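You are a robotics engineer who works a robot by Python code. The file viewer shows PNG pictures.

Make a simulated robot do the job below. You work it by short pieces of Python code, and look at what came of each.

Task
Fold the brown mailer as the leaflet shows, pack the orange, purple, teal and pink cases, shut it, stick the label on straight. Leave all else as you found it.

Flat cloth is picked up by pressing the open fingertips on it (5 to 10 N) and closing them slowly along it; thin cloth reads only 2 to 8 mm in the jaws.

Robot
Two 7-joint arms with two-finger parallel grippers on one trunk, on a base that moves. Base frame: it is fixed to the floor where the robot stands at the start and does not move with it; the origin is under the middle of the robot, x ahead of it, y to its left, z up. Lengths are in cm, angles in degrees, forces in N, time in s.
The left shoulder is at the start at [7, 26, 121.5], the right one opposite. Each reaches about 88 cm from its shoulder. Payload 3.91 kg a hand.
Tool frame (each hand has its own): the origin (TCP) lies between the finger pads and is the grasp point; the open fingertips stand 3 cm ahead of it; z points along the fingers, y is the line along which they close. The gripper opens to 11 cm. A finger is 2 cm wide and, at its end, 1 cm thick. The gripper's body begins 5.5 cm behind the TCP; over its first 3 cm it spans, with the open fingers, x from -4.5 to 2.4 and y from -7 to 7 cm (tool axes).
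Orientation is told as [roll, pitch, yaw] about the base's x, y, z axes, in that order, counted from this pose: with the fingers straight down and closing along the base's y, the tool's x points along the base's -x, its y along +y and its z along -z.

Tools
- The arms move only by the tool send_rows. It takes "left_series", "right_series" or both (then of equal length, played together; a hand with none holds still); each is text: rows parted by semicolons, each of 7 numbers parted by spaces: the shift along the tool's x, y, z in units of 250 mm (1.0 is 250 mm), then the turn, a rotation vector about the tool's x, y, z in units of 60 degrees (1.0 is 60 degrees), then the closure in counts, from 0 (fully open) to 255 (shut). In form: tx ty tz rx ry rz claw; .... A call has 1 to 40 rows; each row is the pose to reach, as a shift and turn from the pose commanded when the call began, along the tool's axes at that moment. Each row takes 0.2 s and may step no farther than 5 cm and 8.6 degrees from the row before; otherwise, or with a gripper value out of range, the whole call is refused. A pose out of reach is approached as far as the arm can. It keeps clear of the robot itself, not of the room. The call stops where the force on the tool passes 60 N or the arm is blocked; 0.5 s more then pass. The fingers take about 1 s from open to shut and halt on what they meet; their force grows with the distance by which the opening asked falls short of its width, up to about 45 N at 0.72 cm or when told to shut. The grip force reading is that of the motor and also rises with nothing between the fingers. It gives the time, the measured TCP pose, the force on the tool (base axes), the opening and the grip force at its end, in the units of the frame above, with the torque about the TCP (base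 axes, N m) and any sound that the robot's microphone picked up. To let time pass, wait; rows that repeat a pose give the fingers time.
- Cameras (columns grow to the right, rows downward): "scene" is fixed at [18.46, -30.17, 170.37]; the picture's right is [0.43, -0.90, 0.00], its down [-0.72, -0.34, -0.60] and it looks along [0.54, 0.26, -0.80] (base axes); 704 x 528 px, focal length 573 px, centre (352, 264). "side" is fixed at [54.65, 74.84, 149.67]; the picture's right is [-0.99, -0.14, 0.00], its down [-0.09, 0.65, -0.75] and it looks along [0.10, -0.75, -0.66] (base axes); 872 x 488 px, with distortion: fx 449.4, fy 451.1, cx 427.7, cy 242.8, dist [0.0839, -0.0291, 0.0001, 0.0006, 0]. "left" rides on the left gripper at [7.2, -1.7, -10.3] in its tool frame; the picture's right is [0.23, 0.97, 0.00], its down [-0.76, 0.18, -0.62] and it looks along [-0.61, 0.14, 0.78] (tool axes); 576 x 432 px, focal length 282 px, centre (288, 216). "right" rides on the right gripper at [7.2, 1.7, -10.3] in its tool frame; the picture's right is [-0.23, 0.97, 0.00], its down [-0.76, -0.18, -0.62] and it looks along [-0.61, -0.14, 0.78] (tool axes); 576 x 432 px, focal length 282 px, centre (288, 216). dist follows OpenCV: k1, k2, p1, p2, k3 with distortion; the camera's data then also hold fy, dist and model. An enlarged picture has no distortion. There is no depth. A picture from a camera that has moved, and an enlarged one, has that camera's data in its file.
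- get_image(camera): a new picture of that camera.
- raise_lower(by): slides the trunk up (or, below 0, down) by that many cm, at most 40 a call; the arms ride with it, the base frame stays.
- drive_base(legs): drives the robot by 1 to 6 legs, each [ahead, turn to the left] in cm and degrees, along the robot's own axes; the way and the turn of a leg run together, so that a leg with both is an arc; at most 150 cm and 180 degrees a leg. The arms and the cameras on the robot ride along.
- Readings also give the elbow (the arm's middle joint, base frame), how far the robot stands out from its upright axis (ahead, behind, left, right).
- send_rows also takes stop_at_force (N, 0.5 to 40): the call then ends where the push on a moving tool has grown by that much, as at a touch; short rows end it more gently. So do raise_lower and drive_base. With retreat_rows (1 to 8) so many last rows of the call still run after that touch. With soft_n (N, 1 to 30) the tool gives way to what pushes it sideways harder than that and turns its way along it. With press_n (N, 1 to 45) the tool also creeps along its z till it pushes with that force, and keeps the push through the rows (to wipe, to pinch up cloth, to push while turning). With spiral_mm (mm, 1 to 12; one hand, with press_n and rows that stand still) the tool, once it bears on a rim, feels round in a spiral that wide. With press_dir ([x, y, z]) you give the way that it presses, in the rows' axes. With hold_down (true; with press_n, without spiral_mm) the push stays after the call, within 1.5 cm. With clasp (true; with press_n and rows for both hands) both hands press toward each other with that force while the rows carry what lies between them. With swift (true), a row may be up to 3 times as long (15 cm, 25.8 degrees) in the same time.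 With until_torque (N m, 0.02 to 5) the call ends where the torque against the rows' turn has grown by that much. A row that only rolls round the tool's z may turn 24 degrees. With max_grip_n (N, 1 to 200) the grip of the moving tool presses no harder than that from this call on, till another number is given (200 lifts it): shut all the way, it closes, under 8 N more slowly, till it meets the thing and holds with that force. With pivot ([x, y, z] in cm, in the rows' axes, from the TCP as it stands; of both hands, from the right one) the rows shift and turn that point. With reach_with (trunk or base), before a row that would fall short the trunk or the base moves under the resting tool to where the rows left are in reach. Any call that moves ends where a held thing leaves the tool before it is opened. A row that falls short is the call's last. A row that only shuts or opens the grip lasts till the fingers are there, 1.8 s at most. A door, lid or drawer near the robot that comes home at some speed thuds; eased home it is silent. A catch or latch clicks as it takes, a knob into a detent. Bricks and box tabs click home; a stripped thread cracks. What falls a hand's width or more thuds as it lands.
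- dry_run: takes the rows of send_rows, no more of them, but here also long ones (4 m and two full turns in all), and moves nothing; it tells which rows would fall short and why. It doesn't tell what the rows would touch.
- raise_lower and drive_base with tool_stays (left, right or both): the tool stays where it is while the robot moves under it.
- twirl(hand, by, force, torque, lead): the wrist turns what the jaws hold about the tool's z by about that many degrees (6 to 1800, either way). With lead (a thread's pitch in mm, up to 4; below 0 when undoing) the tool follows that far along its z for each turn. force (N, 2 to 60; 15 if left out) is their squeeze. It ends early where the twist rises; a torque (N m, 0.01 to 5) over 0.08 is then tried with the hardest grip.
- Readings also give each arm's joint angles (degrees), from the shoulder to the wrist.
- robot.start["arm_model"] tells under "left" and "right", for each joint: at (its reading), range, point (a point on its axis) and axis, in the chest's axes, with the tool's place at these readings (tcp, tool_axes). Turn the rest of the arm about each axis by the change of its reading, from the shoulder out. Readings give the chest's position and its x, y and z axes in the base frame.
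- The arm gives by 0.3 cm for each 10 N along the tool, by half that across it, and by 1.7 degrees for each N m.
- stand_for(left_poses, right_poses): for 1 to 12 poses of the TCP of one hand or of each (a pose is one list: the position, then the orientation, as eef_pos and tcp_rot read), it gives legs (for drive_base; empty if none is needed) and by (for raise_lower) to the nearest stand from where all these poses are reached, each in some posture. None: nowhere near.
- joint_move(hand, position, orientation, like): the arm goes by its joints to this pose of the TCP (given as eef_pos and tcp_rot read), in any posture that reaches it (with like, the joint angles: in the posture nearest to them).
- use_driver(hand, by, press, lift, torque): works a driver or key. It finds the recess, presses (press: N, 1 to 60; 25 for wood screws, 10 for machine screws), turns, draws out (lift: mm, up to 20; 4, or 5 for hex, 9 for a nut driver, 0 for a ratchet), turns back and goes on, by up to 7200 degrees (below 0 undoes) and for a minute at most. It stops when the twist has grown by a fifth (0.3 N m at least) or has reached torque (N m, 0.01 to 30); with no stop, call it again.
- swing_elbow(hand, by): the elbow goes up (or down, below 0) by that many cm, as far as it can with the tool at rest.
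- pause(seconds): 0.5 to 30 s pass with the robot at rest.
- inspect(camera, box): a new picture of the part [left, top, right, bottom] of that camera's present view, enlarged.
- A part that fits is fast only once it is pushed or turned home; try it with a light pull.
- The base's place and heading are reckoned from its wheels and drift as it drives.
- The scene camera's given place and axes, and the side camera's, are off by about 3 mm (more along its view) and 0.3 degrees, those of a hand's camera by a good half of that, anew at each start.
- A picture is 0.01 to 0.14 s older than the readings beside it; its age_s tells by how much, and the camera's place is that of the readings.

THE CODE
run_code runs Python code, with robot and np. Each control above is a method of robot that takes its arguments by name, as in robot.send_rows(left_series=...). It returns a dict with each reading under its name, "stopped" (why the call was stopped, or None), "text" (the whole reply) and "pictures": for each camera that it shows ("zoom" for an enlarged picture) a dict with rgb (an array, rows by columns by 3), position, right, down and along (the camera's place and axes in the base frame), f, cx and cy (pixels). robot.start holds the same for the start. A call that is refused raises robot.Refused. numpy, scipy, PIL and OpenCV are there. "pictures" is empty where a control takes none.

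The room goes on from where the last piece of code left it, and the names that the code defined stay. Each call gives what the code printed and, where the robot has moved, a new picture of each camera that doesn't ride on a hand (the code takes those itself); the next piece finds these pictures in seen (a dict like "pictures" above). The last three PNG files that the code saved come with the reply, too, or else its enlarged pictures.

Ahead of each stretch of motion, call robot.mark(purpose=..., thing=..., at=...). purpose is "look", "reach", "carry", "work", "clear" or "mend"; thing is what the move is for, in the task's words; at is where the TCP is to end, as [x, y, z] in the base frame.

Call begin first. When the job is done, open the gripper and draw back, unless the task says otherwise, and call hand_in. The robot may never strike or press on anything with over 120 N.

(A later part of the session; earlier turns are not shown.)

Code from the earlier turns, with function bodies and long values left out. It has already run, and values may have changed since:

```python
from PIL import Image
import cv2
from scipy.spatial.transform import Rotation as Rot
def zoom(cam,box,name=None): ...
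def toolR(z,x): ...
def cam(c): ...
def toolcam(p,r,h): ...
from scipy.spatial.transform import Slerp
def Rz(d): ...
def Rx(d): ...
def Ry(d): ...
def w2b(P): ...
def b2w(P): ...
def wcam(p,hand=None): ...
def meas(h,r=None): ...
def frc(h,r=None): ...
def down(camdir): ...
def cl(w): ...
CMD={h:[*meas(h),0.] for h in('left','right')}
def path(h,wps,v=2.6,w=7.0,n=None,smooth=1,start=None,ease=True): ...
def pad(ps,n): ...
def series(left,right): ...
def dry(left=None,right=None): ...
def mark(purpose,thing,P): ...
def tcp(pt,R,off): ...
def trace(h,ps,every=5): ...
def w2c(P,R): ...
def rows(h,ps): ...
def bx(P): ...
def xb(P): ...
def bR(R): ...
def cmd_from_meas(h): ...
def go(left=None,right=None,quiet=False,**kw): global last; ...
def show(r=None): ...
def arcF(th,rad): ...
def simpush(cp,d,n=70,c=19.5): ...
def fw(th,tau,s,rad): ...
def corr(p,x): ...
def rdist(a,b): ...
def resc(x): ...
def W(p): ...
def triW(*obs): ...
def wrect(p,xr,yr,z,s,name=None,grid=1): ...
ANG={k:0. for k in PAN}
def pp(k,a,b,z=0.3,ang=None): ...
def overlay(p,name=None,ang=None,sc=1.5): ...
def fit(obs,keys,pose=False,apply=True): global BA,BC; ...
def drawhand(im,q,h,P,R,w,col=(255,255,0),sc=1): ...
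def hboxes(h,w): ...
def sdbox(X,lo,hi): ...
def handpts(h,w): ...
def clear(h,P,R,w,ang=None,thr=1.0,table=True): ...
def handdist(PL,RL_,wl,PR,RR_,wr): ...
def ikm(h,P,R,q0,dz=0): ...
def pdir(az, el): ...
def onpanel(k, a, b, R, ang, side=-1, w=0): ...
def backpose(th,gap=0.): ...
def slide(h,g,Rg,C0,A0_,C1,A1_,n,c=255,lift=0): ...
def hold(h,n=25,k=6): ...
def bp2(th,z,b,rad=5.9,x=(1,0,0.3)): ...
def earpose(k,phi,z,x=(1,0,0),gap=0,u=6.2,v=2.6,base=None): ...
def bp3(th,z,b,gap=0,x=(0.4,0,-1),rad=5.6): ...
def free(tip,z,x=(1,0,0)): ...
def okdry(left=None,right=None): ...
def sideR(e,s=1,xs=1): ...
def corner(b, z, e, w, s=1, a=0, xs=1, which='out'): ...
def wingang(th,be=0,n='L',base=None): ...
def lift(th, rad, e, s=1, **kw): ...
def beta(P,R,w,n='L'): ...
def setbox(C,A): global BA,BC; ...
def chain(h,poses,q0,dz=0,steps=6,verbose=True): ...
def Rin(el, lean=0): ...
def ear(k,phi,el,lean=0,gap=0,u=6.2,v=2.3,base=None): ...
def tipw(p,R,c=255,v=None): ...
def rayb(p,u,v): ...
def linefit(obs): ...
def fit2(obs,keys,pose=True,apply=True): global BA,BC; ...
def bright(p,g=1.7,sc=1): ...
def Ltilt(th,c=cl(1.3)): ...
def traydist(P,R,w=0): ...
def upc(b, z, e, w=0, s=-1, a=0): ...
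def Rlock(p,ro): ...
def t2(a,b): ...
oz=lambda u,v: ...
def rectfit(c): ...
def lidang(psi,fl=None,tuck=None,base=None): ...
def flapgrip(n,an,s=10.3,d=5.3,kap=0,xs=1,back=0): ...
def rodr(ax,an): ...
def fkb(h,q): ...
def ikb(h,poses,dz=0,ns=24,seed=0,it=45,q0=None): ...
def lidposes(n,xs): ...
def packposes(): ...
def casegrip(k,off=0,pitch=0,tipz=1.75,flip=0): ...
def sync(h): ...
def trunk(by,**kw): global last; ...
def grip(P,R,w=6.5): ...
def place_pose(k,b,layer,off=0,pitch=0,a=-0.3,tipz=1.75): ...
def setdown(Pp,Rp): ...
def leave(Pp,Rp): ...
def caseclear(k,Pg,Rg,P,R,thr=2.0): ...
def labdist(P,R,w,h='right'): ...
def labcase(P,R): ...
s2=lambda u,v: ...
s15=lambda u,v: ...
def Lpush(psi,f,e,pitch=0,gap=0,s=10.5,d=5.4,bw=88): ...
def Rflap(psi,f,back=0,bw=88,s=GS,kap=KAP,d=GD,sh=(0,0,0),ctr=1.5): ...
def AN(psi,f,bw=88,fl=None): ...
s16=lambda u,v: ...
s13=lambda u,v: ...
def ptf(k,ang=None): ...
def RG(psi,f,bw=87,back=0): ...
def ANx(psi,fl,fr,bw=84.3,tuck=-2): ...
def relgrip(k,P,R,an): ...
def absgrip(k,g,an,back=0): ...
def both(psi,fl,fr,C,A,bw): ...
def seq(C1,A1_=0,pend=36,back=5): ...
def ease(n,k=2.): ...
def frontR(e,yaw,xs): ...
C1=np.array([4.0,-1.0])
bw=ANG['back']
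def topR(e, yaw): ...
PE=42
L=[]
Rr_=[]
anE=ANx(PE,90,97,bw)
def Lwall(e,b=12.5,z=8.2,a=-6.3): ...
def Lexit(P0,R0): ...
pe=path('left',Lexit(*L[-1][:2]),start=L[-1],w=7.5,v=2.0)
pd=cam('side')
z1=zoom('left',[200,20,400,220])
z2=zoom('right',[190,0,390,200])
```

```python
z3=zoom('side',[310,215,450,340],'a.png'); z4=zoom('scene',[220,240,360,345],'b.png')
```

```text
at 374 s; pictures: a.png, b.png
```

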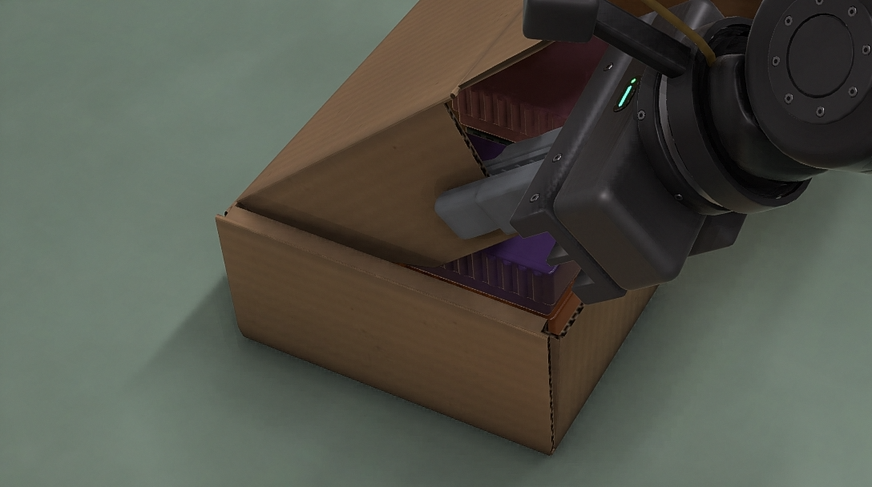

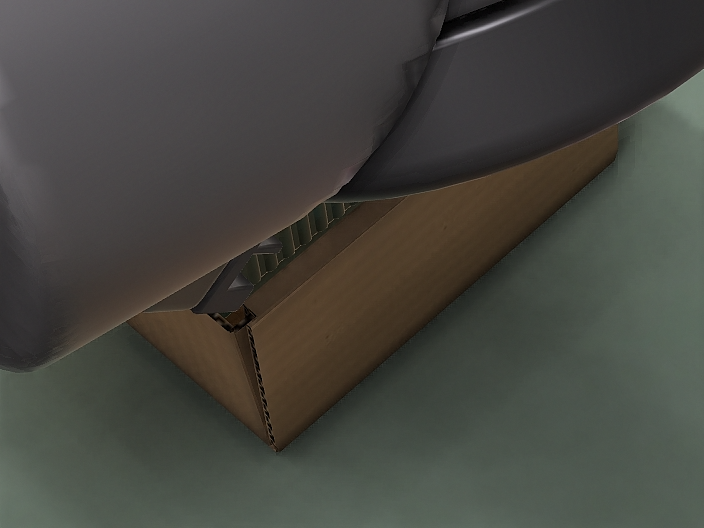

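```python
obs=[(z3,'outL',(8.25,13.0,0.05),(241,336)),(z3,'outL',(-8.25,13.0,0.05),(552,455)),
(z3,'outL',(8.25,20.65,0.05),(216,215)),(z3,'outL',(-8.25,20.65,0.05),(549,338)),
(z3,'flL',(22.8,18.7,0.05),(438,267)),(z3,'flL',(31.3,11.85,0.05),(446,101)),(z3,'lid',(15.95,11.75,0.05),(238,203)),
(z4,'outR',(-8.25,-13.0,0.05),(277,452)),(z4,'outR',(8.25,-13.0,0.05),(616,158)),(z4,'outR',(-8.25,-20.65,0.05),(249,328)),
(z1,'outL',(8.25,20.65,0.15),(252,54)),(z2,'outR',(8.25,-20.65,0.15),(861-576,37)),(z1,'lid',(15.95,11.75,0.05),(281,71)),(z2,'lid',(15.95,-11.75,0.05),(833-576,59)),
(z1,'flL',(31.3,11.85,0.15),(333,175)),(z2,'flR',(31.3,-11.85,0.15),(793-576,305)),(z3,'front',(-15.9,12.5,0.15),(561,335))]
fit2(obs,['back','lid','flL','front'])
print('psi',180-ANG['back']-ANG['lid'])
overlay(z3,'a.png',sc=1.3)
Image.fromarray(np.hstack([overlay(z1,sc=1.2),overlay(z2,sc=1.2)])).save('b.png')
```

```text
{'back': 92.43, 'lid': 44.7, 'flL': 97.27, 'front': 86.43, 'a': 4.63, 'b': -0.96, 'rot': 0.63} res [0.09 0.02 0.2  0.14 0.11 0.12 0.11 0.07 0.02 0.01 0.16 0.09 0.17 0.15
 0.01 0.12 0.04]
psi 42.86981889766789
at 374 s; pictures: a.png, b.png
```

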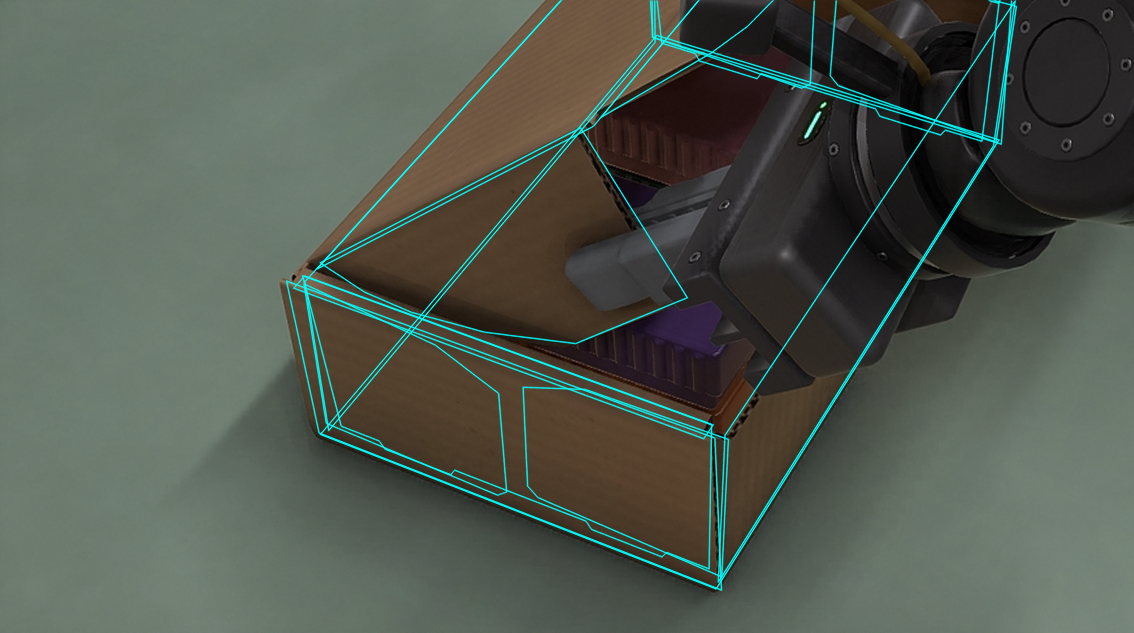

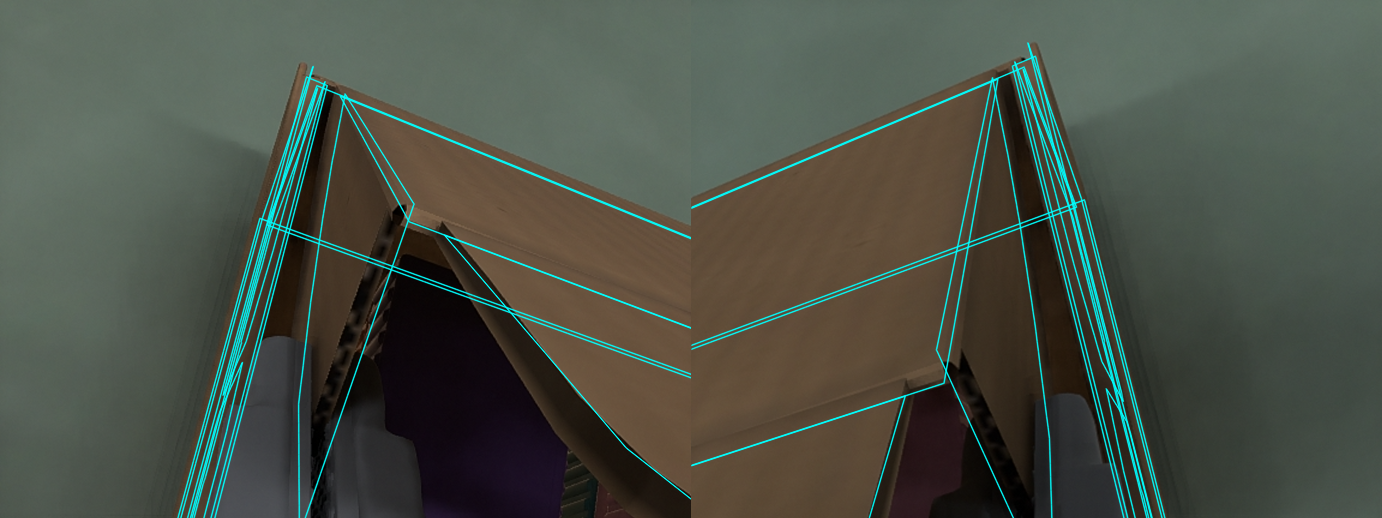

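```python
anE={**ANG,'flL':89}
def Lwall(e,b=12.5,z=8.2,a=-6.6):
    R=bR(topR(e,-90)); return tcp(bx((a,b,z)),R,(-1,0,3)),R
def Lexit(P0,R0):
    tip=P0+3*R0[:,2]; R1=Rz(-9)@Ry(7)@R0
    w0=(P0+[0,0.2,0],R0,cl(1.8))
    w1=(tcp(tip-4.1*R0[:,2]+[0,0.7,0],R1,(0,0,3)),R1,cl(2.6))
    R2=bR(topR(42,-35)); w2=(tcp(bx((-7.4,15.8,14.4)),R2,(0,0,3)),R2,cl(1.5))
    P4,R4=Lwall(35)
    return [w0,w1,w2,(P4+[0,1.9,1.3],R4,255),(P4+[0,0.7,0.6],R4,255)]
P0,R0_,_=CMD['left']
wp=Lexit(P0,R0_)
pe=[(P0+[0,0.1,0],R0_,cl(1.8))]+path('left',wp[1:],start=wp[0],w=7.5,v=2.0)
for i,(P,R,c) in enumerate(pe):
    w=11*(1-c/255); print(i,xb(P+3*R[:,2]).round(1),round(w,1),clear('left',P,R,w,anE,thr=1.0))
print(okdry(pe))
```

```text
0 [-3.2 11.3 11.9] 1.8 {'flL': (0.1, 'fin-')}
1 [-3.8 11.5 12.3] 1.9 {'flL': (0.4, 'tip-')}
2 [-4.8 11.7 13.1] 2.2 {'flL': (0.7, 'tip-')}
3 [-6.  12.1 13.9] 2.5 {'flL': (0.9, 'tip+')}
4 [-6.5 12.7 14.4] 2.4 {'flL': (1.0, 'tip+')}
5 [-6.8 13.5 14.4] 2.1 {}
6 [-7.  14.4 14.4] 1.9 {}
7 [-7.2 15.2 14.3] 1.6 {}
8 [-7.2 15.5 14.1] 1.4 {}
9 [-7.1 15.3 13.6] 1.2 {}
10 [-7.  15.  13.1] 1.0 {}
11 [-6.9 14.7 12.6] 0.8 {}
12 [-6.8 14.4 12. ] 0.6 {}
13 [-6.7 14.2 11.5] 0.4 {}
14 [-6.6 14.  11. ] 0.2 {}
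15 [-6.7 13.7 10.5] 0.1 {}
16 [-6.6 13.1 10. ] 0.0 {'flL': (0.6, 'tip-')}
17 [-6.6 12.6  9.6] 0.0 {'outL': (0.7, 'tip-'), 'topL': (0.7, 'tip+'), 'flL': (0.3, 'tip-')}
True
at 374 s; pictures: scene, side
```

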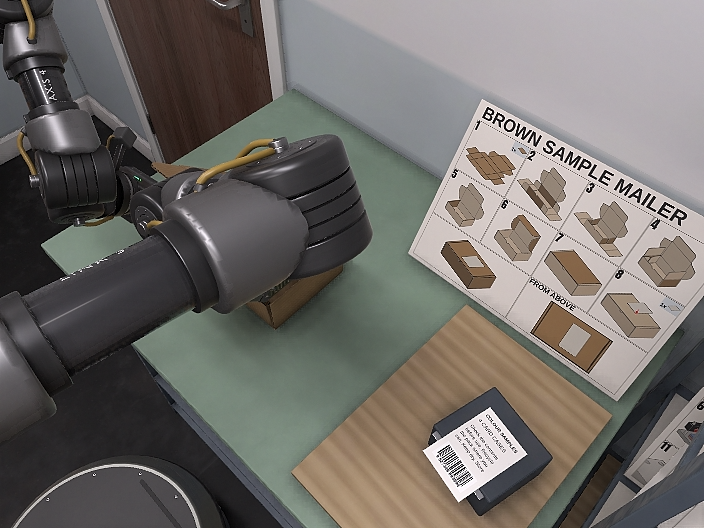

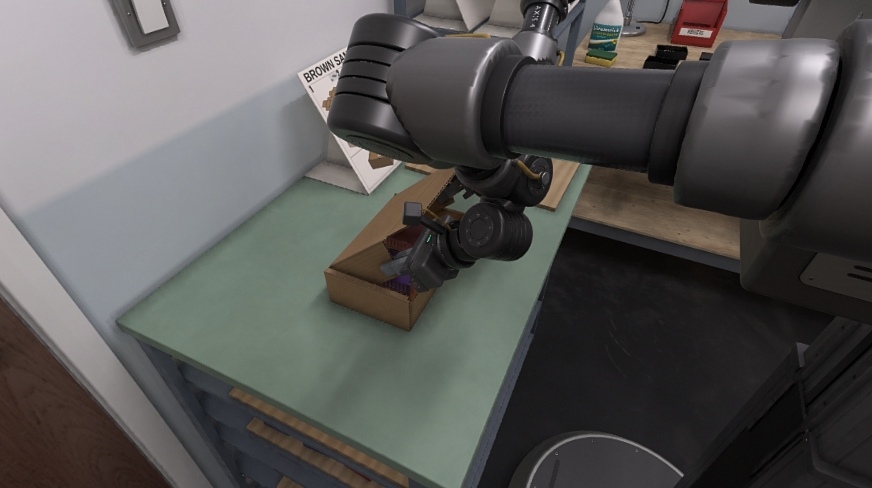

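```python
pe[0]=(P0,R0_,cl(1.8))
mark('reach','left wall of the brown mailer',Lwall(35)[0])
if okdry(pe): go(pe)
pl=cam('left');pd=cam('side');pr=cam('right');ps=cam('scene')
ANG['flL']=89
overlay(pl,'a.png',sc=2); overlay(pd,'b.png',sc=1.5)
```

```text
left box [-6.47 15.12 11.47] err [0.13 0.03 0.13] rerr [ 0.2  0.3 -0. ] F [ 0.2  1.2 -0.4] T [ 0.02 -0.03 -0.02] w 0.0 gf 34.8 q [78, 40, -123, 90, -5, 24, -123]
right box [ -5.06 -11.19  13.8 ] err [-0.07  0.09 -0.01] rerr [0.4 0.3 0.1] F [-1.1  0.5  0.1] T [-0.04  0.16  0.06] w 0.24 gf 21.4 q [88, 11, -126, 111, -61, -57, 14]
t 379.4 chest z 137.71 stopped:  []
at 379 s; pictures: scene, side, a.png, b.png
```

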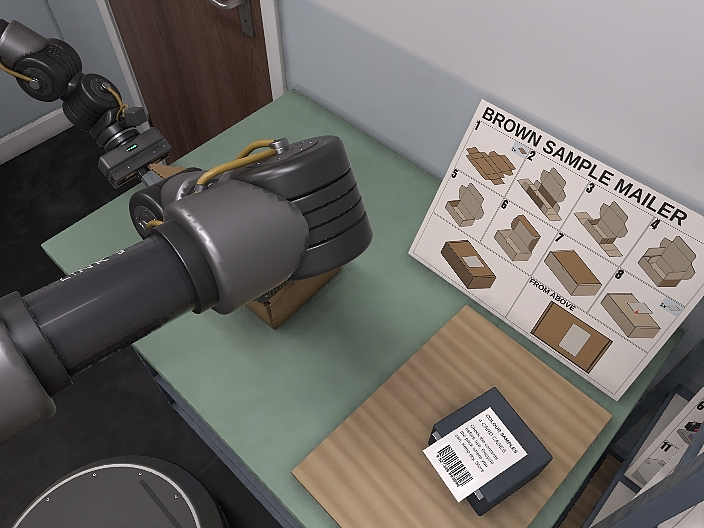

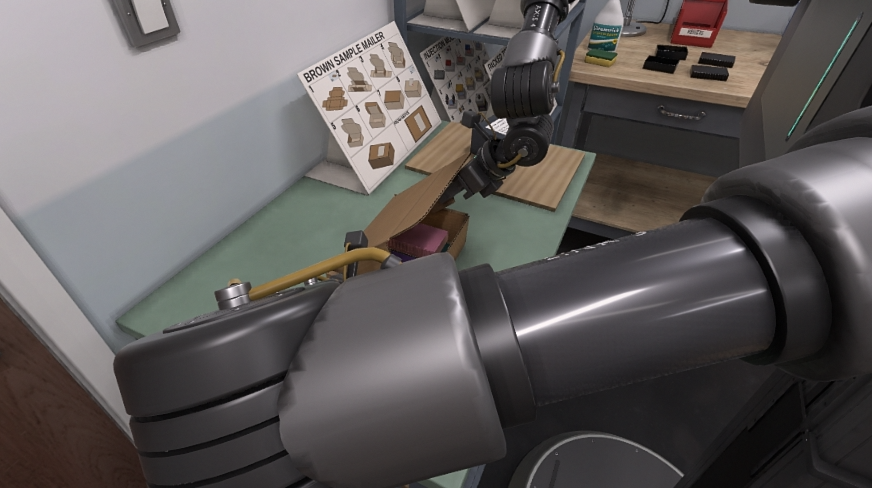

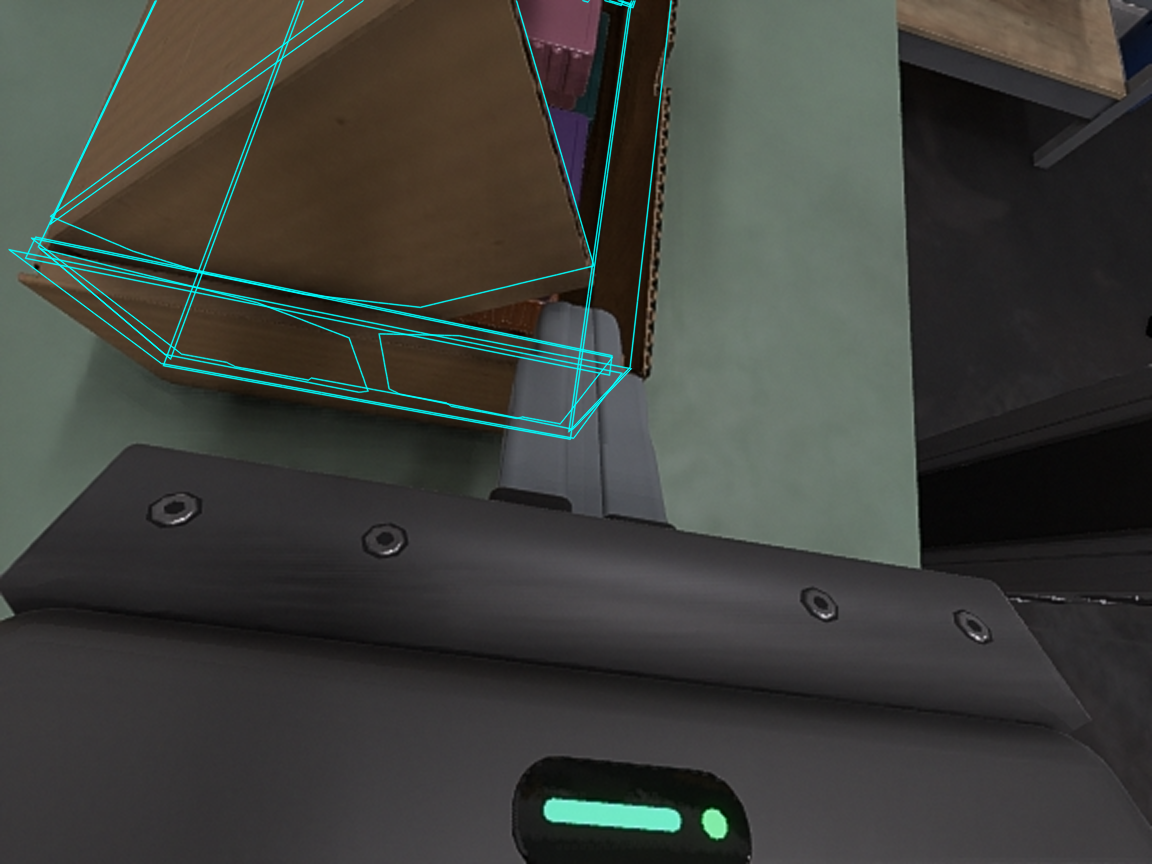

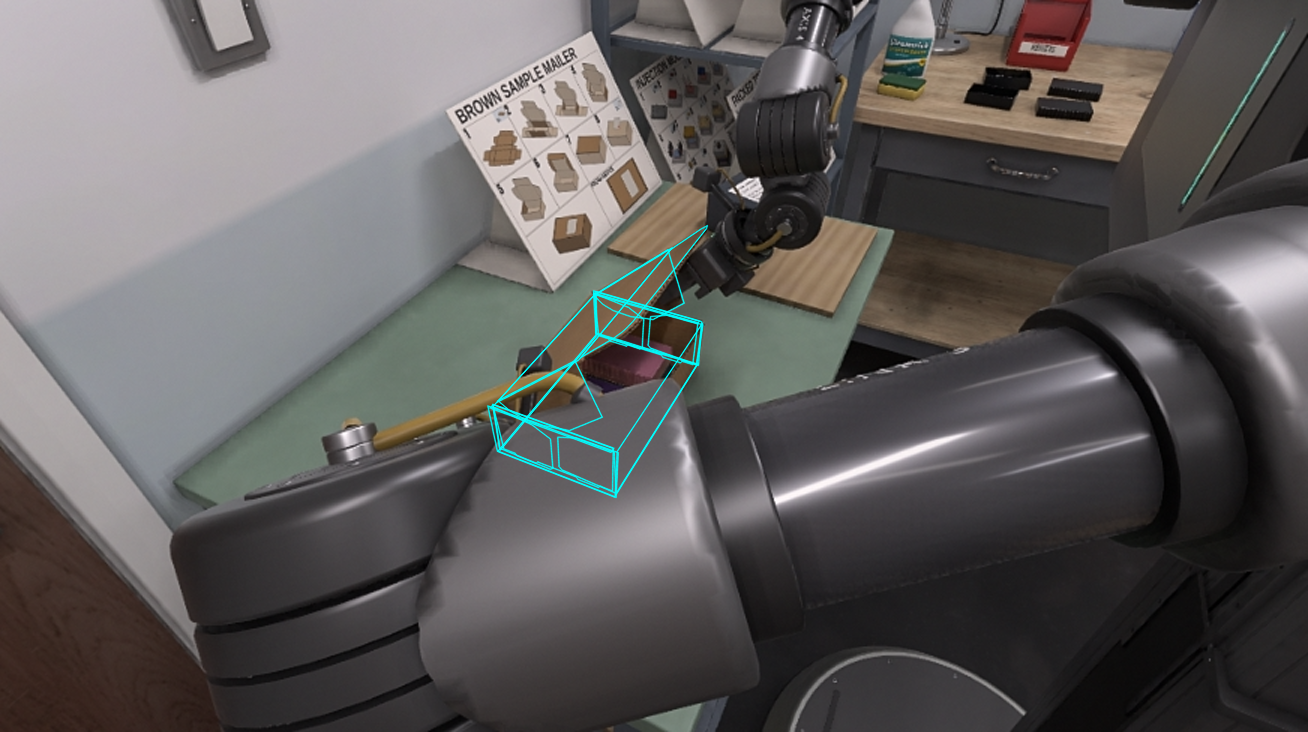

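```python
z1=zoom('left',[0,60,360,260]); z2=zoom('right',[190,0,390,200]); z4=zoom('scene',[220,240,360,345]); z3=zoom('side',[350,140,500,270])
br=lambda z,k=1.8: np.clip(np.asarray(z['rgb'],float)*k,0,255).astype(np.uint8)
Image.fromarray(cv2.resize(br(z1),None,fx=2,fy=2,interpolation=cv2.INTER_CUBIC)).save('a.png')
Image.fromarray(np.hstack([overlay(z2,sc=1.222)[:527],overlay(z4,sc=1)[:527]])).save('b.png'); overlay(z3,'c.png',sc=1.3)
```

```text
at 379 s; pictures: a.png, b.png, c.png
```

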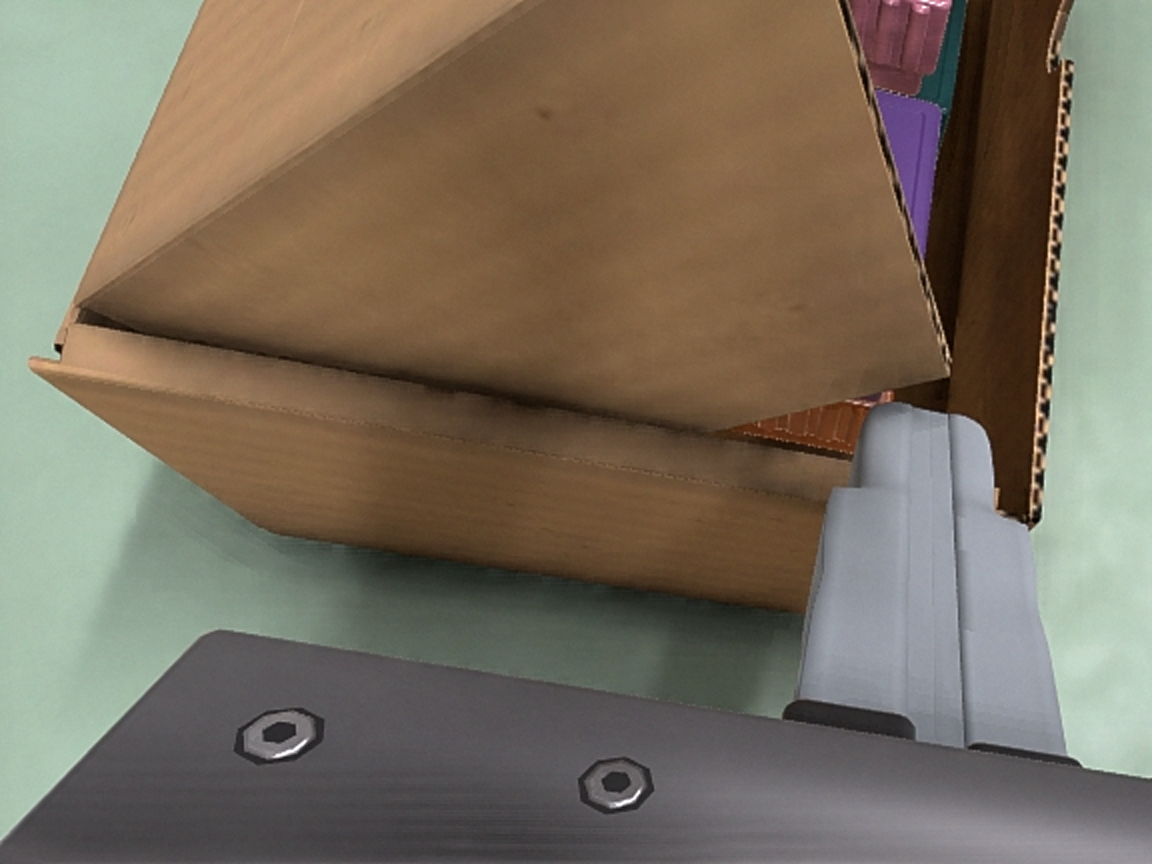

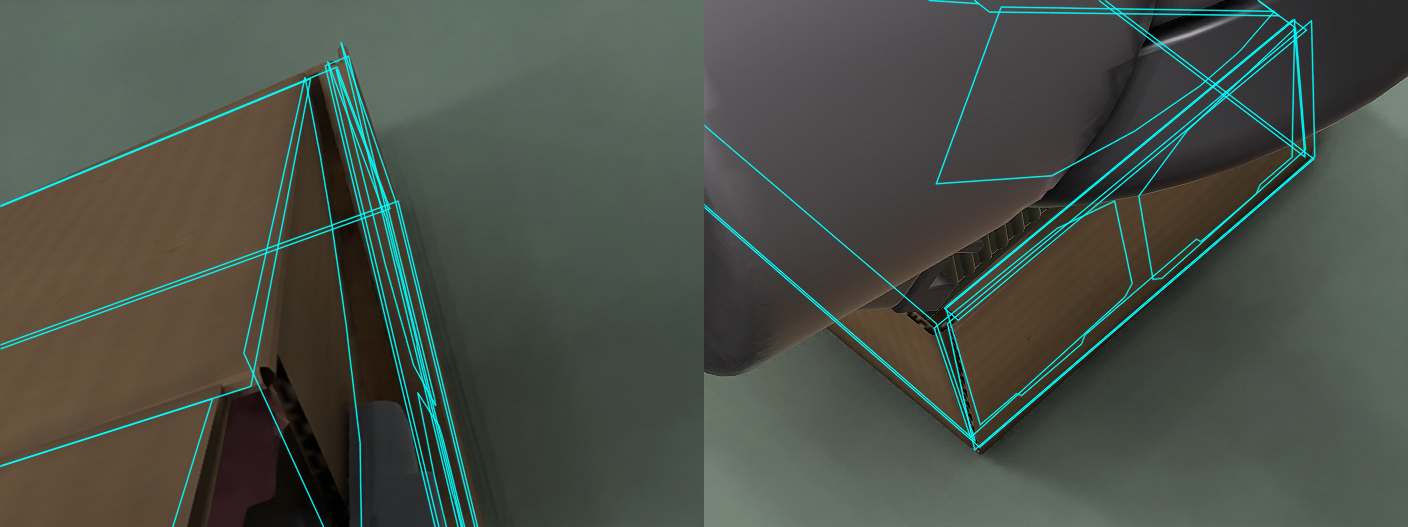

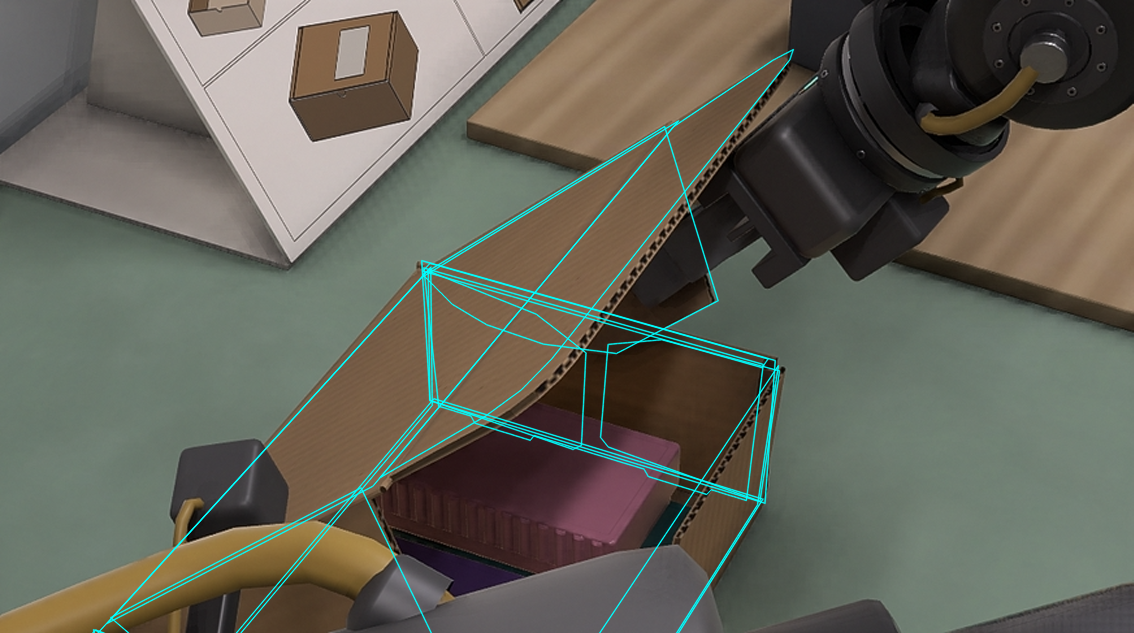

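```python
h=lambda u,v:(u/2,v/2); k13=lambda u,v:(u/1.3,v/1.3); k12=lambda u,v:(u/1.222,v/1.222)
obs=[(z1,'outL',(8.25,13.0,0.05),h(268,533)),(z1,'outL',(8.25,20.65,0.15),h(31,359)),(z1,'flL',(28.8,18.7,0.05),h(948,377)),(z1,'lid',(15.95,11.75,0.05),h(77,304)),
(z1,'front',(-15.9,12.5,0.15),h(1036,520)),(z1,'outL',(8.25,13.0,0.05),(-8.25,13.0,0.05),h(800,612)),(z1,'outL',(8.25,20.65,0.15),(-8.25,20.65,0.15),h(820,503)),(z1,'front',(-15.9,12.5,0.15),(-15.9,-12.5,0.15),h(1067,65)),
(z1,'flL',(28.8,18.7,0.15),(31.3,11.75,0.15),h(845,2)),(z1,'flL',(28.8,18.7,0.05),(22.8,18.7,0.05),h(730,430)),
(z4,'outR',(-8.25,-13.0,0.05),(981-704,455)),(z4,'outR',(8.25,-13.0,0.05),(1317-704,161)),
(z2,'outR',(8.25,-20.65,0.15),k12(340,47)),(z2,'flR',(31.3,-11.85,0.15),k12(268,372)),
(z3,'front',(-15.9,-12.5,0.15),k13(782,369)),(z3,'outR',(8.25,-20.65,0.15),k13(418,264)),(z3,'flL',(31.3,11.85,0.15),k13(375,496)),(z3,'tuck',(39.1,9.5,0.15),(39.1,-9.5,0.15),k13(560,376)),(z3,'tuck',(39.1,9.5,0.15),(39.1,-9.5,0.15),k13(760,105))]
fit2(obs,['back','lid','flL','front','tuck'])
print('psi',180-ANG['back']-ANG['lid'])
overlay(z1,'a.png',sc=2)
P,R=meas('left'); print(xb(P+R@[-1,0,3]),xb(P+R@[1,0,3]))
```

```text
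{'back': 90.5, 'lid': 47.67, 'flL': 88.36, 'front': 86.88, 'tuck': -1.31, 'a': 4.38, 'b': -0.77, 'rot': 1.59} res [0.21 0.14 0.17 0.27 0.1  0.03 0.15 0.13 0.17 0.02 0.17 0.33 0.14 0.17
 0.11 0.11 0.29 0.05 0.05]
psi 41.83654244398685
[-6.00831777 13.15254634  8.923624  ] [-6.02016116 11.99974254 10.5579138 ]
at 379 s; pictures: a.png
```

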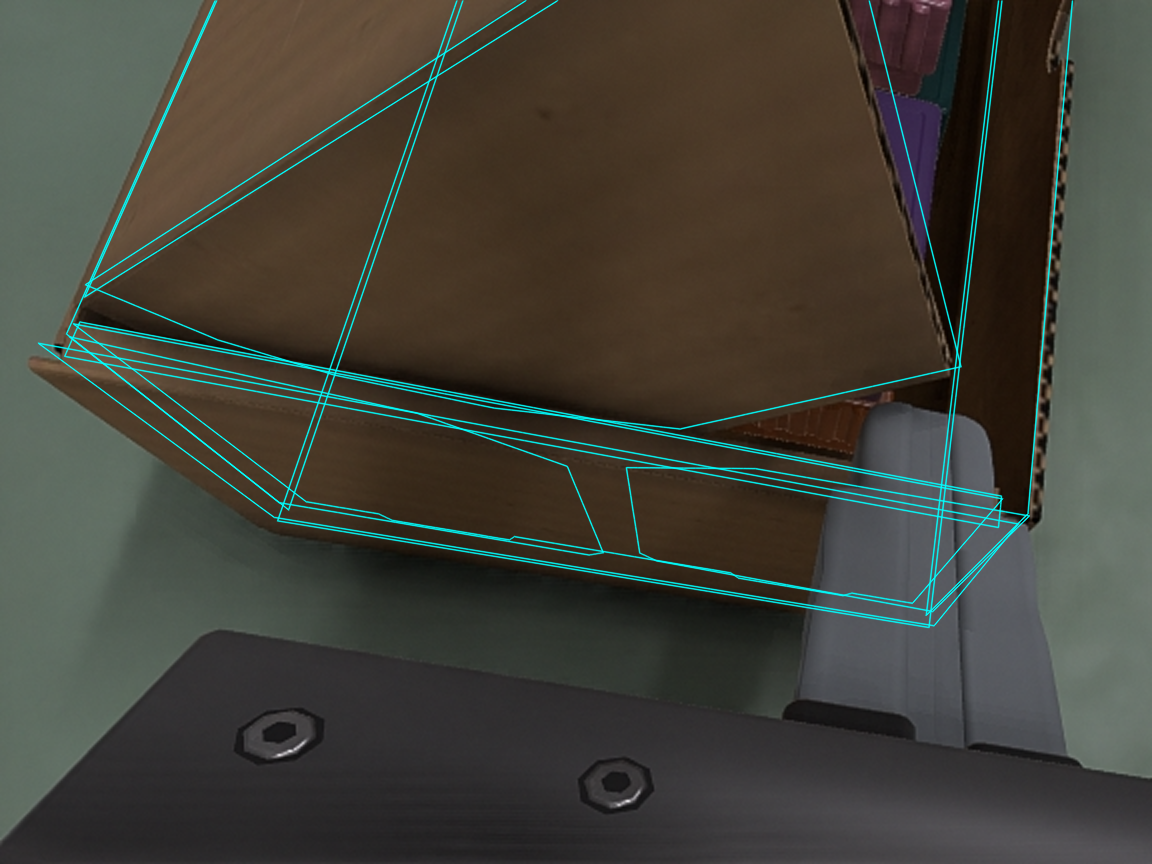

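```python
P4,R4=Lwall(35,b=12.6,z=8.4,a=-6.4)
pl_=path('left',[(P4,R4,255)],n=2)
mark('work','left wall of the brown mailer',P4)
go(pl_,quiet=True)
hold('left',20,k=5)
P,R=meas('left'); print(xb(P+R@[-1,0,3]),xb(P+R@[1,0,3]))
z1=zoom('left',[0,60,360,260]); overlay(z1,'a.png',sc=2)
```

```text
left box [-6.52 14.56 10.52] err [-0.04  0.21  0.42] rerr [-0.8  0.  -0.4] F [-2.6  2.8 20.2] T [-0.3   0.05 -0.04] w 0.0 gf 35.0 q [75, 39, -122, 90, -3, 24, -123]
   mean F [-1.22  2.03 11.86]
right box [ -5.07 -11.28  13.91] err [-0.15  0.1   0.1 ] rerr [ 0.3  0.3 -0.1] F [ 1.1 -0.6 -1.3] T [-0.09  0.2  -0.07] w 0.24 gf 21.8 q [88, 11, -126, 111, -60, -57, 14]
   mean F [ 0.74 -0.54 -0.53]
t 381.4 chest z 137.76 stopped:  []
[-6.53855005 12.64050234  8.00667186] [-6.54421269 11.51634984  9.66083301]
at 381 s; pictures: scene, side, a.png
```

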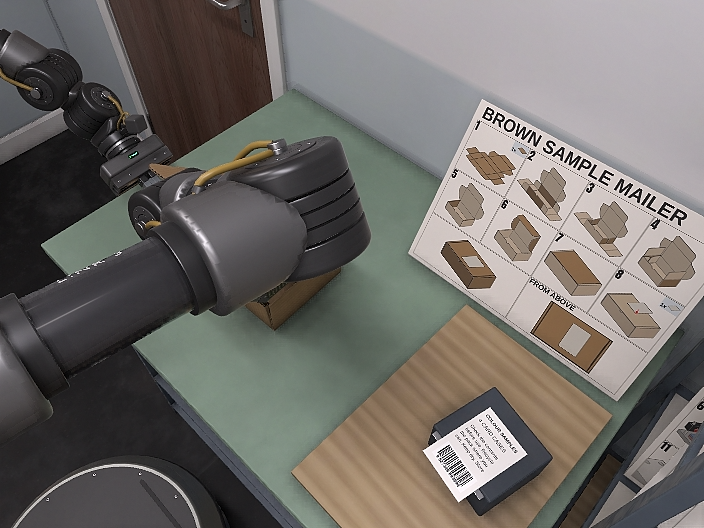

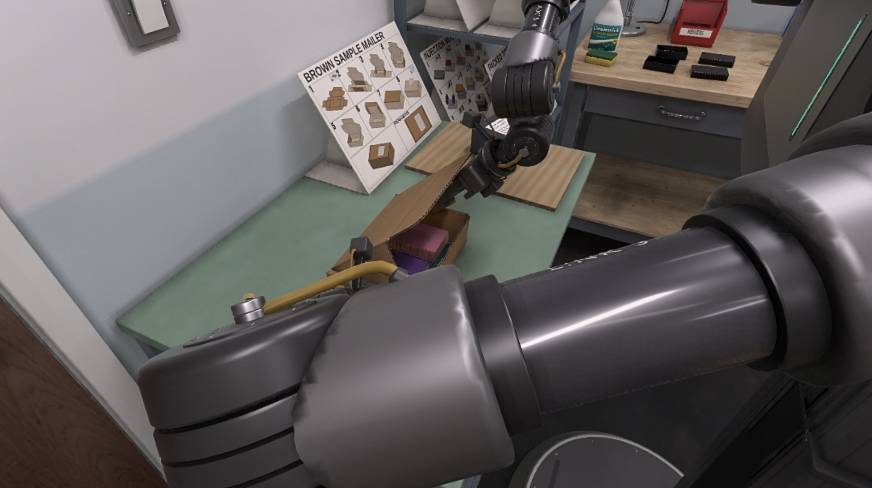

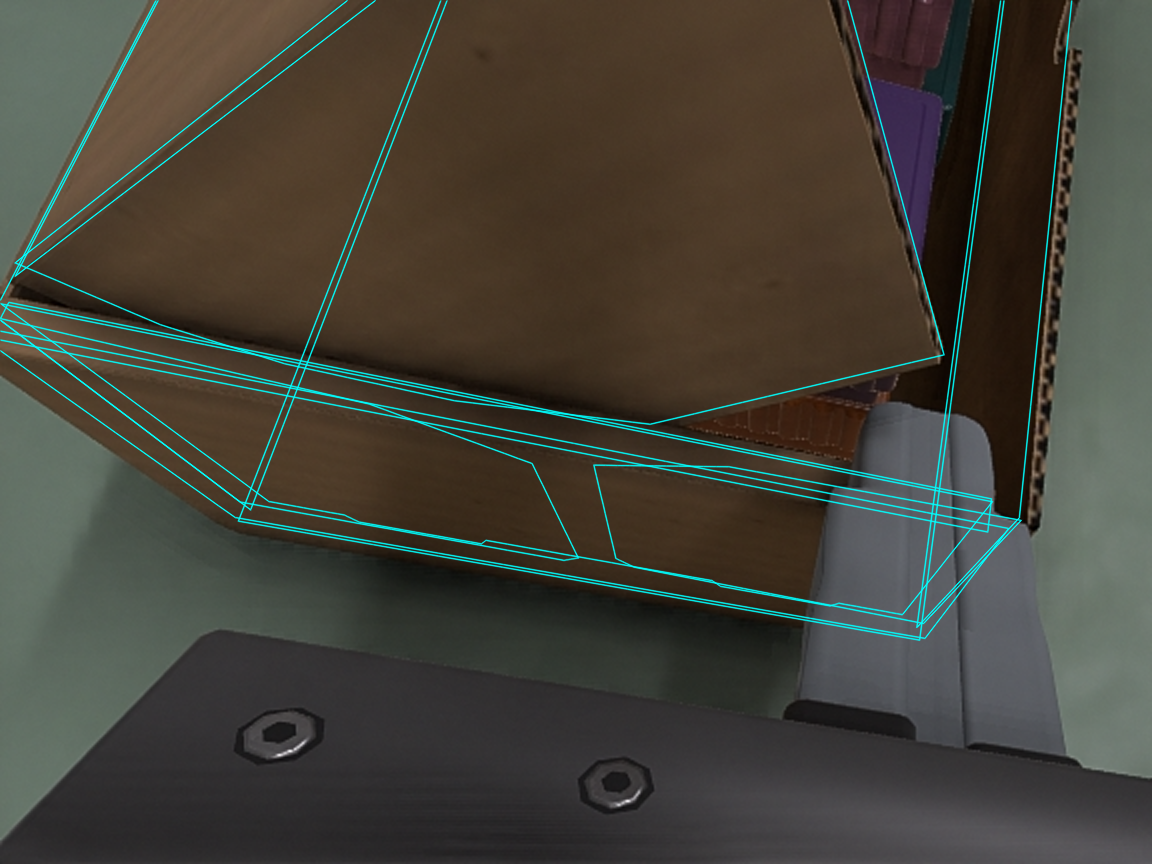

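```python
def ANt(psi,t,bw=89): 
    a=dict(ANG); a['back']=bw; a['lid']=180-psi-bw; a['tuck']=t; a['flL']=89; a['flR']=89; return a
FT=np.array([[x,y,z] for x in(-.9,.9) for y,z in((0,2.95),(0.9,2.9),(1.5,0.8))])   # finger tip hull, y from pad face
def tuckpose(psi,t,d,e,yaw,w,b=2.,gap=0,bw=89):
    an=ANt(psi,t,bw); Rr,tt=ptf('tuck',an); n=-Rr[:,2]; X=Rr@[31.9+d,b,0.05]+tt
    R=frontR(e,yaw,-1); C=(FT[[0,1,3,4]]+[0,w/2,0])@R.T; ctr=R@[0,w/2+0.45,3]
    off=((C-ctr)@n).min(); P=X+n*(gap-off)-ctr
    return bx(P),bR(R),cl(w)
def lidgap(P,R,w,an):
    Rr,tt=ptf('lid',an); pts=np.array([[x,-w/2,z] for x in(-.9,.9) for z in np.linspace(-3,2.95,25)]+[[x,-w/2-.9,2.9] for x in(-.9,.9)])@R.T+P
    Q=(np.array([xb(p) for p in pts])-tt)@Rr
    dz=0.05-Q[:,2]; da=np.maximum(Q[:,0]-32.0,0); g=np.where(da>0,np.hypot(da,np.maximum(dz,0)),dz); i=g.argmin(); return round(g[i],2),round(31.9-Q[i,0],1)
for psi,t,d,e in[(42,0,5.9,60),(41,30,5.6,57),(40,60,5.3,50),(40,90,5,43),(40,105,4.8,40),(33,105,4.8,40),(26,105,4.8,40),(20,105,4.8,40)]:
    for w in(4.5,5.,5.5):
        P,R,c=tuckpose(psi,t,d,e,22,w); an=ANt(psi,t)
        print(psi,t,w,xb(P+R@[0,w/2,3]).round(1),lidgap(P,R,w,an),clear('right',P,R,w,an,thr=1.0),'tuck tip',pp('tuck',39.1,0,0.05,an).round(1)[[0,2]])
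```

```text
42 0 4.5 [-7.2  2.1 23.4] (np.float64(6.85), np.float64(-4.9)) {'tuck': (-0.1, 'tip+')} tuck tip [-8.9 23.6]
42 0 5.0 [-7.2  2.1 23.4] (np.float64(7.1), np.float64(-4.8)) {'tuck': (-0.1, 'tip+')} tuck tip [-8.9 23.6]
42 0 5.5 [-7.2  2.1 23.4] (np.float64(7.36), np.float64(-4.6)) {'tuck': (-0.1, 'tip+')} tuck tip [-8.9 23.6]
41 30 4.5 [-8.9  2.1 20.3] (np.float64(4.26), np.float64(-3.7)) {'tuck': (-0.1, 'tip+')} tuck tip [-10.9  20. ]
41 30 5.0 [-8.9  2.1 20.3] (np.float64(4.43), np.float64(-3.6)) {'tuck': (-0.1, 'tip+')} tuck tip [-10.9  20. ]
41 30 5.5 [-8.9  2.1 20.3] (np.float64(4.64), np.float64(-3.5)) {'tuck': (-0.1, 'tip+')} tuck tip [-10.9  20. ]
40 60 4.5 [-8.8  2.1 17.1] (np.float64(2.01), np.float64(-2.1)) {'tuck': (-0.1, 'tip+')} tuck tip [-10.8  16. ]
40 60 5.0 [-8.8  2.1 17.1] (np.float64(2.09), np.float64(-2.0)) {'tuck': (-0.1, 'tip+')} tuck tip [-10.8  16. ]
40 60 5.5 [-8.8  2.1 17.1] (np.float64(2.26), np.float64(-2.0)) {'tuck': (-0.1, 'tip+')} tuck tip [-10.8  16. ]
40 90 4.5 [-7.2  2.1 15. ] (np.float64(-0.14), np.float64(-0.1)) {'lid': (-0.1, 'tip-'), 'tuck': (-0.1, 'tip-')} tuck tip [-8.8 12.9]
40 90 5.0 [-7.2  2.1 15. ] (np.float64(0.34), np.float64(-0.1)) {'lid': (0.3, 'tip-'), 'tuck': (0.0, 'tip+')} tuck tip [-8.8 12.9]
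40 90 5.5 [-7.2  2.1 15. ] (np.float64(0.62), np.float64(-0.6)) {'lid': (0.6, 'tip-'), 'tuck': (0.0, 'tip+')} tuck tip [-8.8 12.9]
40 105 4.5 [-6.2  2.1 14.5] (np.float64(-0.33), np.float64(0.3)) {'lid': (-0.3, 'tip-'), 'tuck': (-0.3, 'tip-')} tuck tip [-7.2 11.8]
40 105 5.0 [-6.2  2.1 14.5] (np.float64(0.15), np.float64(0.3)) {'lid': (0.2, 'tip-'), 'tuck': (-0.0, 'tip+')} tuck tip [-7.2 11.8]
40 105 5.5 [-6.2  2.1 14.5] (np.float64(0.64), np.float64(0.2)) {'lid': (0.6, 'tip-'), 'tuck': (-0.0, 'tip+')} tuck tip [-7.2 11.8]
33 105 4.5 [-6.9  2.1 12.7] (np.float64(-0.32), np.float64(0.8)) {'lid': (-0.2, 'tip-'), 'tuck': (-0.1, 'tip-')} tuck tip [-7.6  9.9]
33 105 5.0 [-6.9  2.1 12.7] (np.float64(0.16), np.float64(0.8)) {'lid': (0.2, 'tip-'), 'tuck': (0.0, 'tip+')} tuck tip [-7.6  9.9]
33 105 5.5 [-6.9  2.1 12.7] (np.float64(0.64), np.float64(0.8)) {'lid': (0.7, 'tip-'), 'tuck': (0.0, 'tip+')} tuck tip [-7.6  9.9]
26 105 4.5 [-7.4  2.1 10.8] (np.float64(-0.38), np.float64(1.3)) {'lid': (-0.3, 'tip-'), 'tuck': (0.0, 'tip-')} tuck tip [-7.7  8. ]
26 105 5.0 [-7.4  2.1 10.8] (np.float64(0.09), np.float64(1.4)) {'lid': (0.1, 'tip-'), 'tuck': (0.1, 'tip+')} tuck tip [-7.7  8. ]
26 105 5.5 [-7.4  2.1 10.8] (np.float64(0.57), np.float64(1.5)) {'lid': (0.6, 'tip-'), 'tuck': (0.1, 'tip+')} tuck tip [-7.7  8. ]
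20 105 4.5 [-7.6  2.1  9.1] (np.float64(-0.49), np.float64(1.7)) {'front': (0.2, 'tip+'), 'lid': (-0.3, 'tip-'), 'tuck': (0.1, 'tip+')} tuck tip [-7.6  6.3]
20 105 5.0 [-7.6  2.1  9.1] (np.float64(-0.03), np.float64(1.8)) {'front': (0.2, 'tip+'), 'lid': (0.0, 'tip-'), 'tuck': (0.1, 'tip+')} tuck tip [-7.6  6.3]
20 105 5.5 [-7.6  2.1  9.1] (np.float64(0.43), np.float64(2.0)) {'front': (0.2, 'tip+'), 'lid': (0.4, 'tip-'), 'tuck': (0.1, 'tip+')} tuck tip [-7.6  6.3]
at 381 s; pictures: none, as the robot has not moved
```

```python
from scipy.optimize import brentq
YW=24
def wtouch(psi,t,d,e,yaw=YW,b=2.,bw=89,g=0.):
    return brentq(lambda w:lidgap(*tuckpose(psi,t,d,e,yaw,w,b,0,bw)[:2],w,ANt(psi,t,bw))[0]-g,2.5,8,xtol=0.01)
for psi,t,d,e in[(40,105,4.8,50),(33,105,4.8,50),(26,105,4.8,50),(20,105,4.8,50)]:
    w=wtouch(psi,t,d,e); P,R,c=tuckpose(psi,t,d,e,YW,w); an=ANt(psi,t)
    print(psi,t,round(w,2),xb(P+R@[0,w/2,3]).round(1),lidgap(P,R,w,an),clear('right',P,R,w,an,thr=1.0))
P0,R0_,_=CMD['right']; tip=P0+3*R0_[:,2]
Ppc,Rpc,cpc=tuckpose(43,0,5.8,60,YW+4,5.4,gap=1.8)
sl=Slerp([0,1],Rot.from_matrix([R0_,Rpc]))
T3=lambda p,R:tcp(bx(p),R,(0,0,3))
w0=(P0,R0_,cl(1.8))
w1=(P0-4.3*R0_[:,2]-0.5*R0_[:,0]+[0,-0.8,0],Rz(6)@R0_,cl(2.6))
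Ra=sl(0.2).as_matrix();Rb=sl(0.5).as_matrix();Rc=sl(0.8).as_matrix()
wps=[w1,(T3((-7.2,-16.8,16.5),Ra),Ra,cl(2.6)),(T3((-6.8,-15.5,23.5),Rb),Rb,cl(3.2)),(T3((-5.6,-7,27.2),Rc),Rc,cl(4.6)),(Ppc,Rpc,cpc)]
pe=[w0]+path('right',wps,start=w0,w=7.5,v=2.6)
an42=ANt(42,-1,90.5);an47=ANt(47,-1,90.5)
for i,(P,R,c) in enumerate(pe):
    w=11*(1-c/255); print(i,xb(P+3*R[:,2]).round(1),round(w,1),clear('right',P,R,w,an42,thr=1.3),clear('right',P,R,w,an47,thr=1.0))
st1=[tuckpose(*x) for x in[(42,0,5.8,60,YW+4,5.4),(41,30,5.6,57,YW+2,5.4),(40,60,5.3,54,YW,5.4),(40,85,5,52,YW,5.4),(40,105,4.8,50,YW,5.4),(30,105,4.8,50,YW,4.8),(20,105,4.8,50,YW,4.8)]]
dry(None,pe+st1); print(len(pe))
print([handdist(*meas('left'),0,p[0],p[1],5.4) for p in st1])
```

```text
40 105 5.04 [-6.3  2.1 14.5] (np.float64(0.0), np.float64(1.0)) {'lid': (0.1, 'tip-'), 'tuck': (-0.0, 'tip+')}
33 105 5.14 [-7.   2.1 12.6] (np.float64(0.0), np.float64(1.6)) {'lid': (0.1, 'tip-'), 'tuck': (0.0, 'tip+')}
26 105 5.33 [-7.5  2.1 10.7] (np.float64(-0.0), np.float64(2.2)) {'lid': (0.1, 'tip-'), 'tuck': (0.1, 'tip+')}
20 105 5.58 [-7.7  2.1  9. ] (np.float64(0.0), np.float64(2.8)) {'front': (0.3, 'tip+'), 'lid': (0.1, 'tip-'), 'tuck': (0.1, 'tip+')}
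0 [ -2.9 -11.4  11.6] 1.8 {'tuck': (0.5, 'body'), 'flR': (0.2, 'tip+')} {'flR': (0.2, 'fin+')}
1 [ -3.6 -11.5  12.2] 1.9 {'tuck': (0.7, 'body'), 'flR': (0.4, 'tip+')} {'flR': (0.4, 'tip+')}
2 [ -4.8 -11.8  13.3] 2.3 {'tuck': (1.0, 'body'), 'flR': (0.9, 'tip+')} {'flR': (0.8, 'tip+')}
3 [ -6.  -12.7  14.5] 2.6 {'tuck': (1.1, 'body'), 'flR': (0.6, 'tip-')} {'flR': (0.7, 'tip-')}
4 [ -6.7 -14.4  15.5] 2.6 {'tuck': (1.0, 'body')} {}
5 [ -7.  -15.9  16.6] 2.6 {} {}
6 [ -7.1 -16.3  18.5] 2.8 {} {}
7 [ -7.  -16.   20.8] 3.0 {} {}
8 [ -6.8 -15.2  22.9] 3.2 {} {}
9 [ -6.5 -13.4  24.3] 3.5 {} {'tuck': (0.7, 'tip-')}
10 [ -6.2 -11.2  25.4] 3.9 {} {}
11 [-5.9 -8.9 26.3] 4.3 {'tuck': (1.1, 'tip+')} {'tuck': (-0.0, 'tip+')}
12 [-5.5 -6.5 26.9] 4.6 {} {'tuck': (0.1, 'tip+')}
13 [-5.  -4.1 27. ] 4.8 {} {'tuck': (0.0, 'tip+')}
14 [-4.5 -1.7 26.8] 5.0 {} {'tuck': (-0.0, 'tip+')}
15 [-4.1  0.7 26.6] 5.2 {} {'tuck': (0.1, 'tip+')}
16 [-3.7  2.4 26.4] 5.4 {} {'tuck': (0.2, 'tip+')}
17 [-3.5  3.3 26.3] 5.4 {} {'tuck': (0.2, 'tip+')}
every row is in reach
18
[11.7, 11.7, 11.3, 10.2, 9.7, 8.8, 7.4]
at 381 s; pictures: scene, side
```

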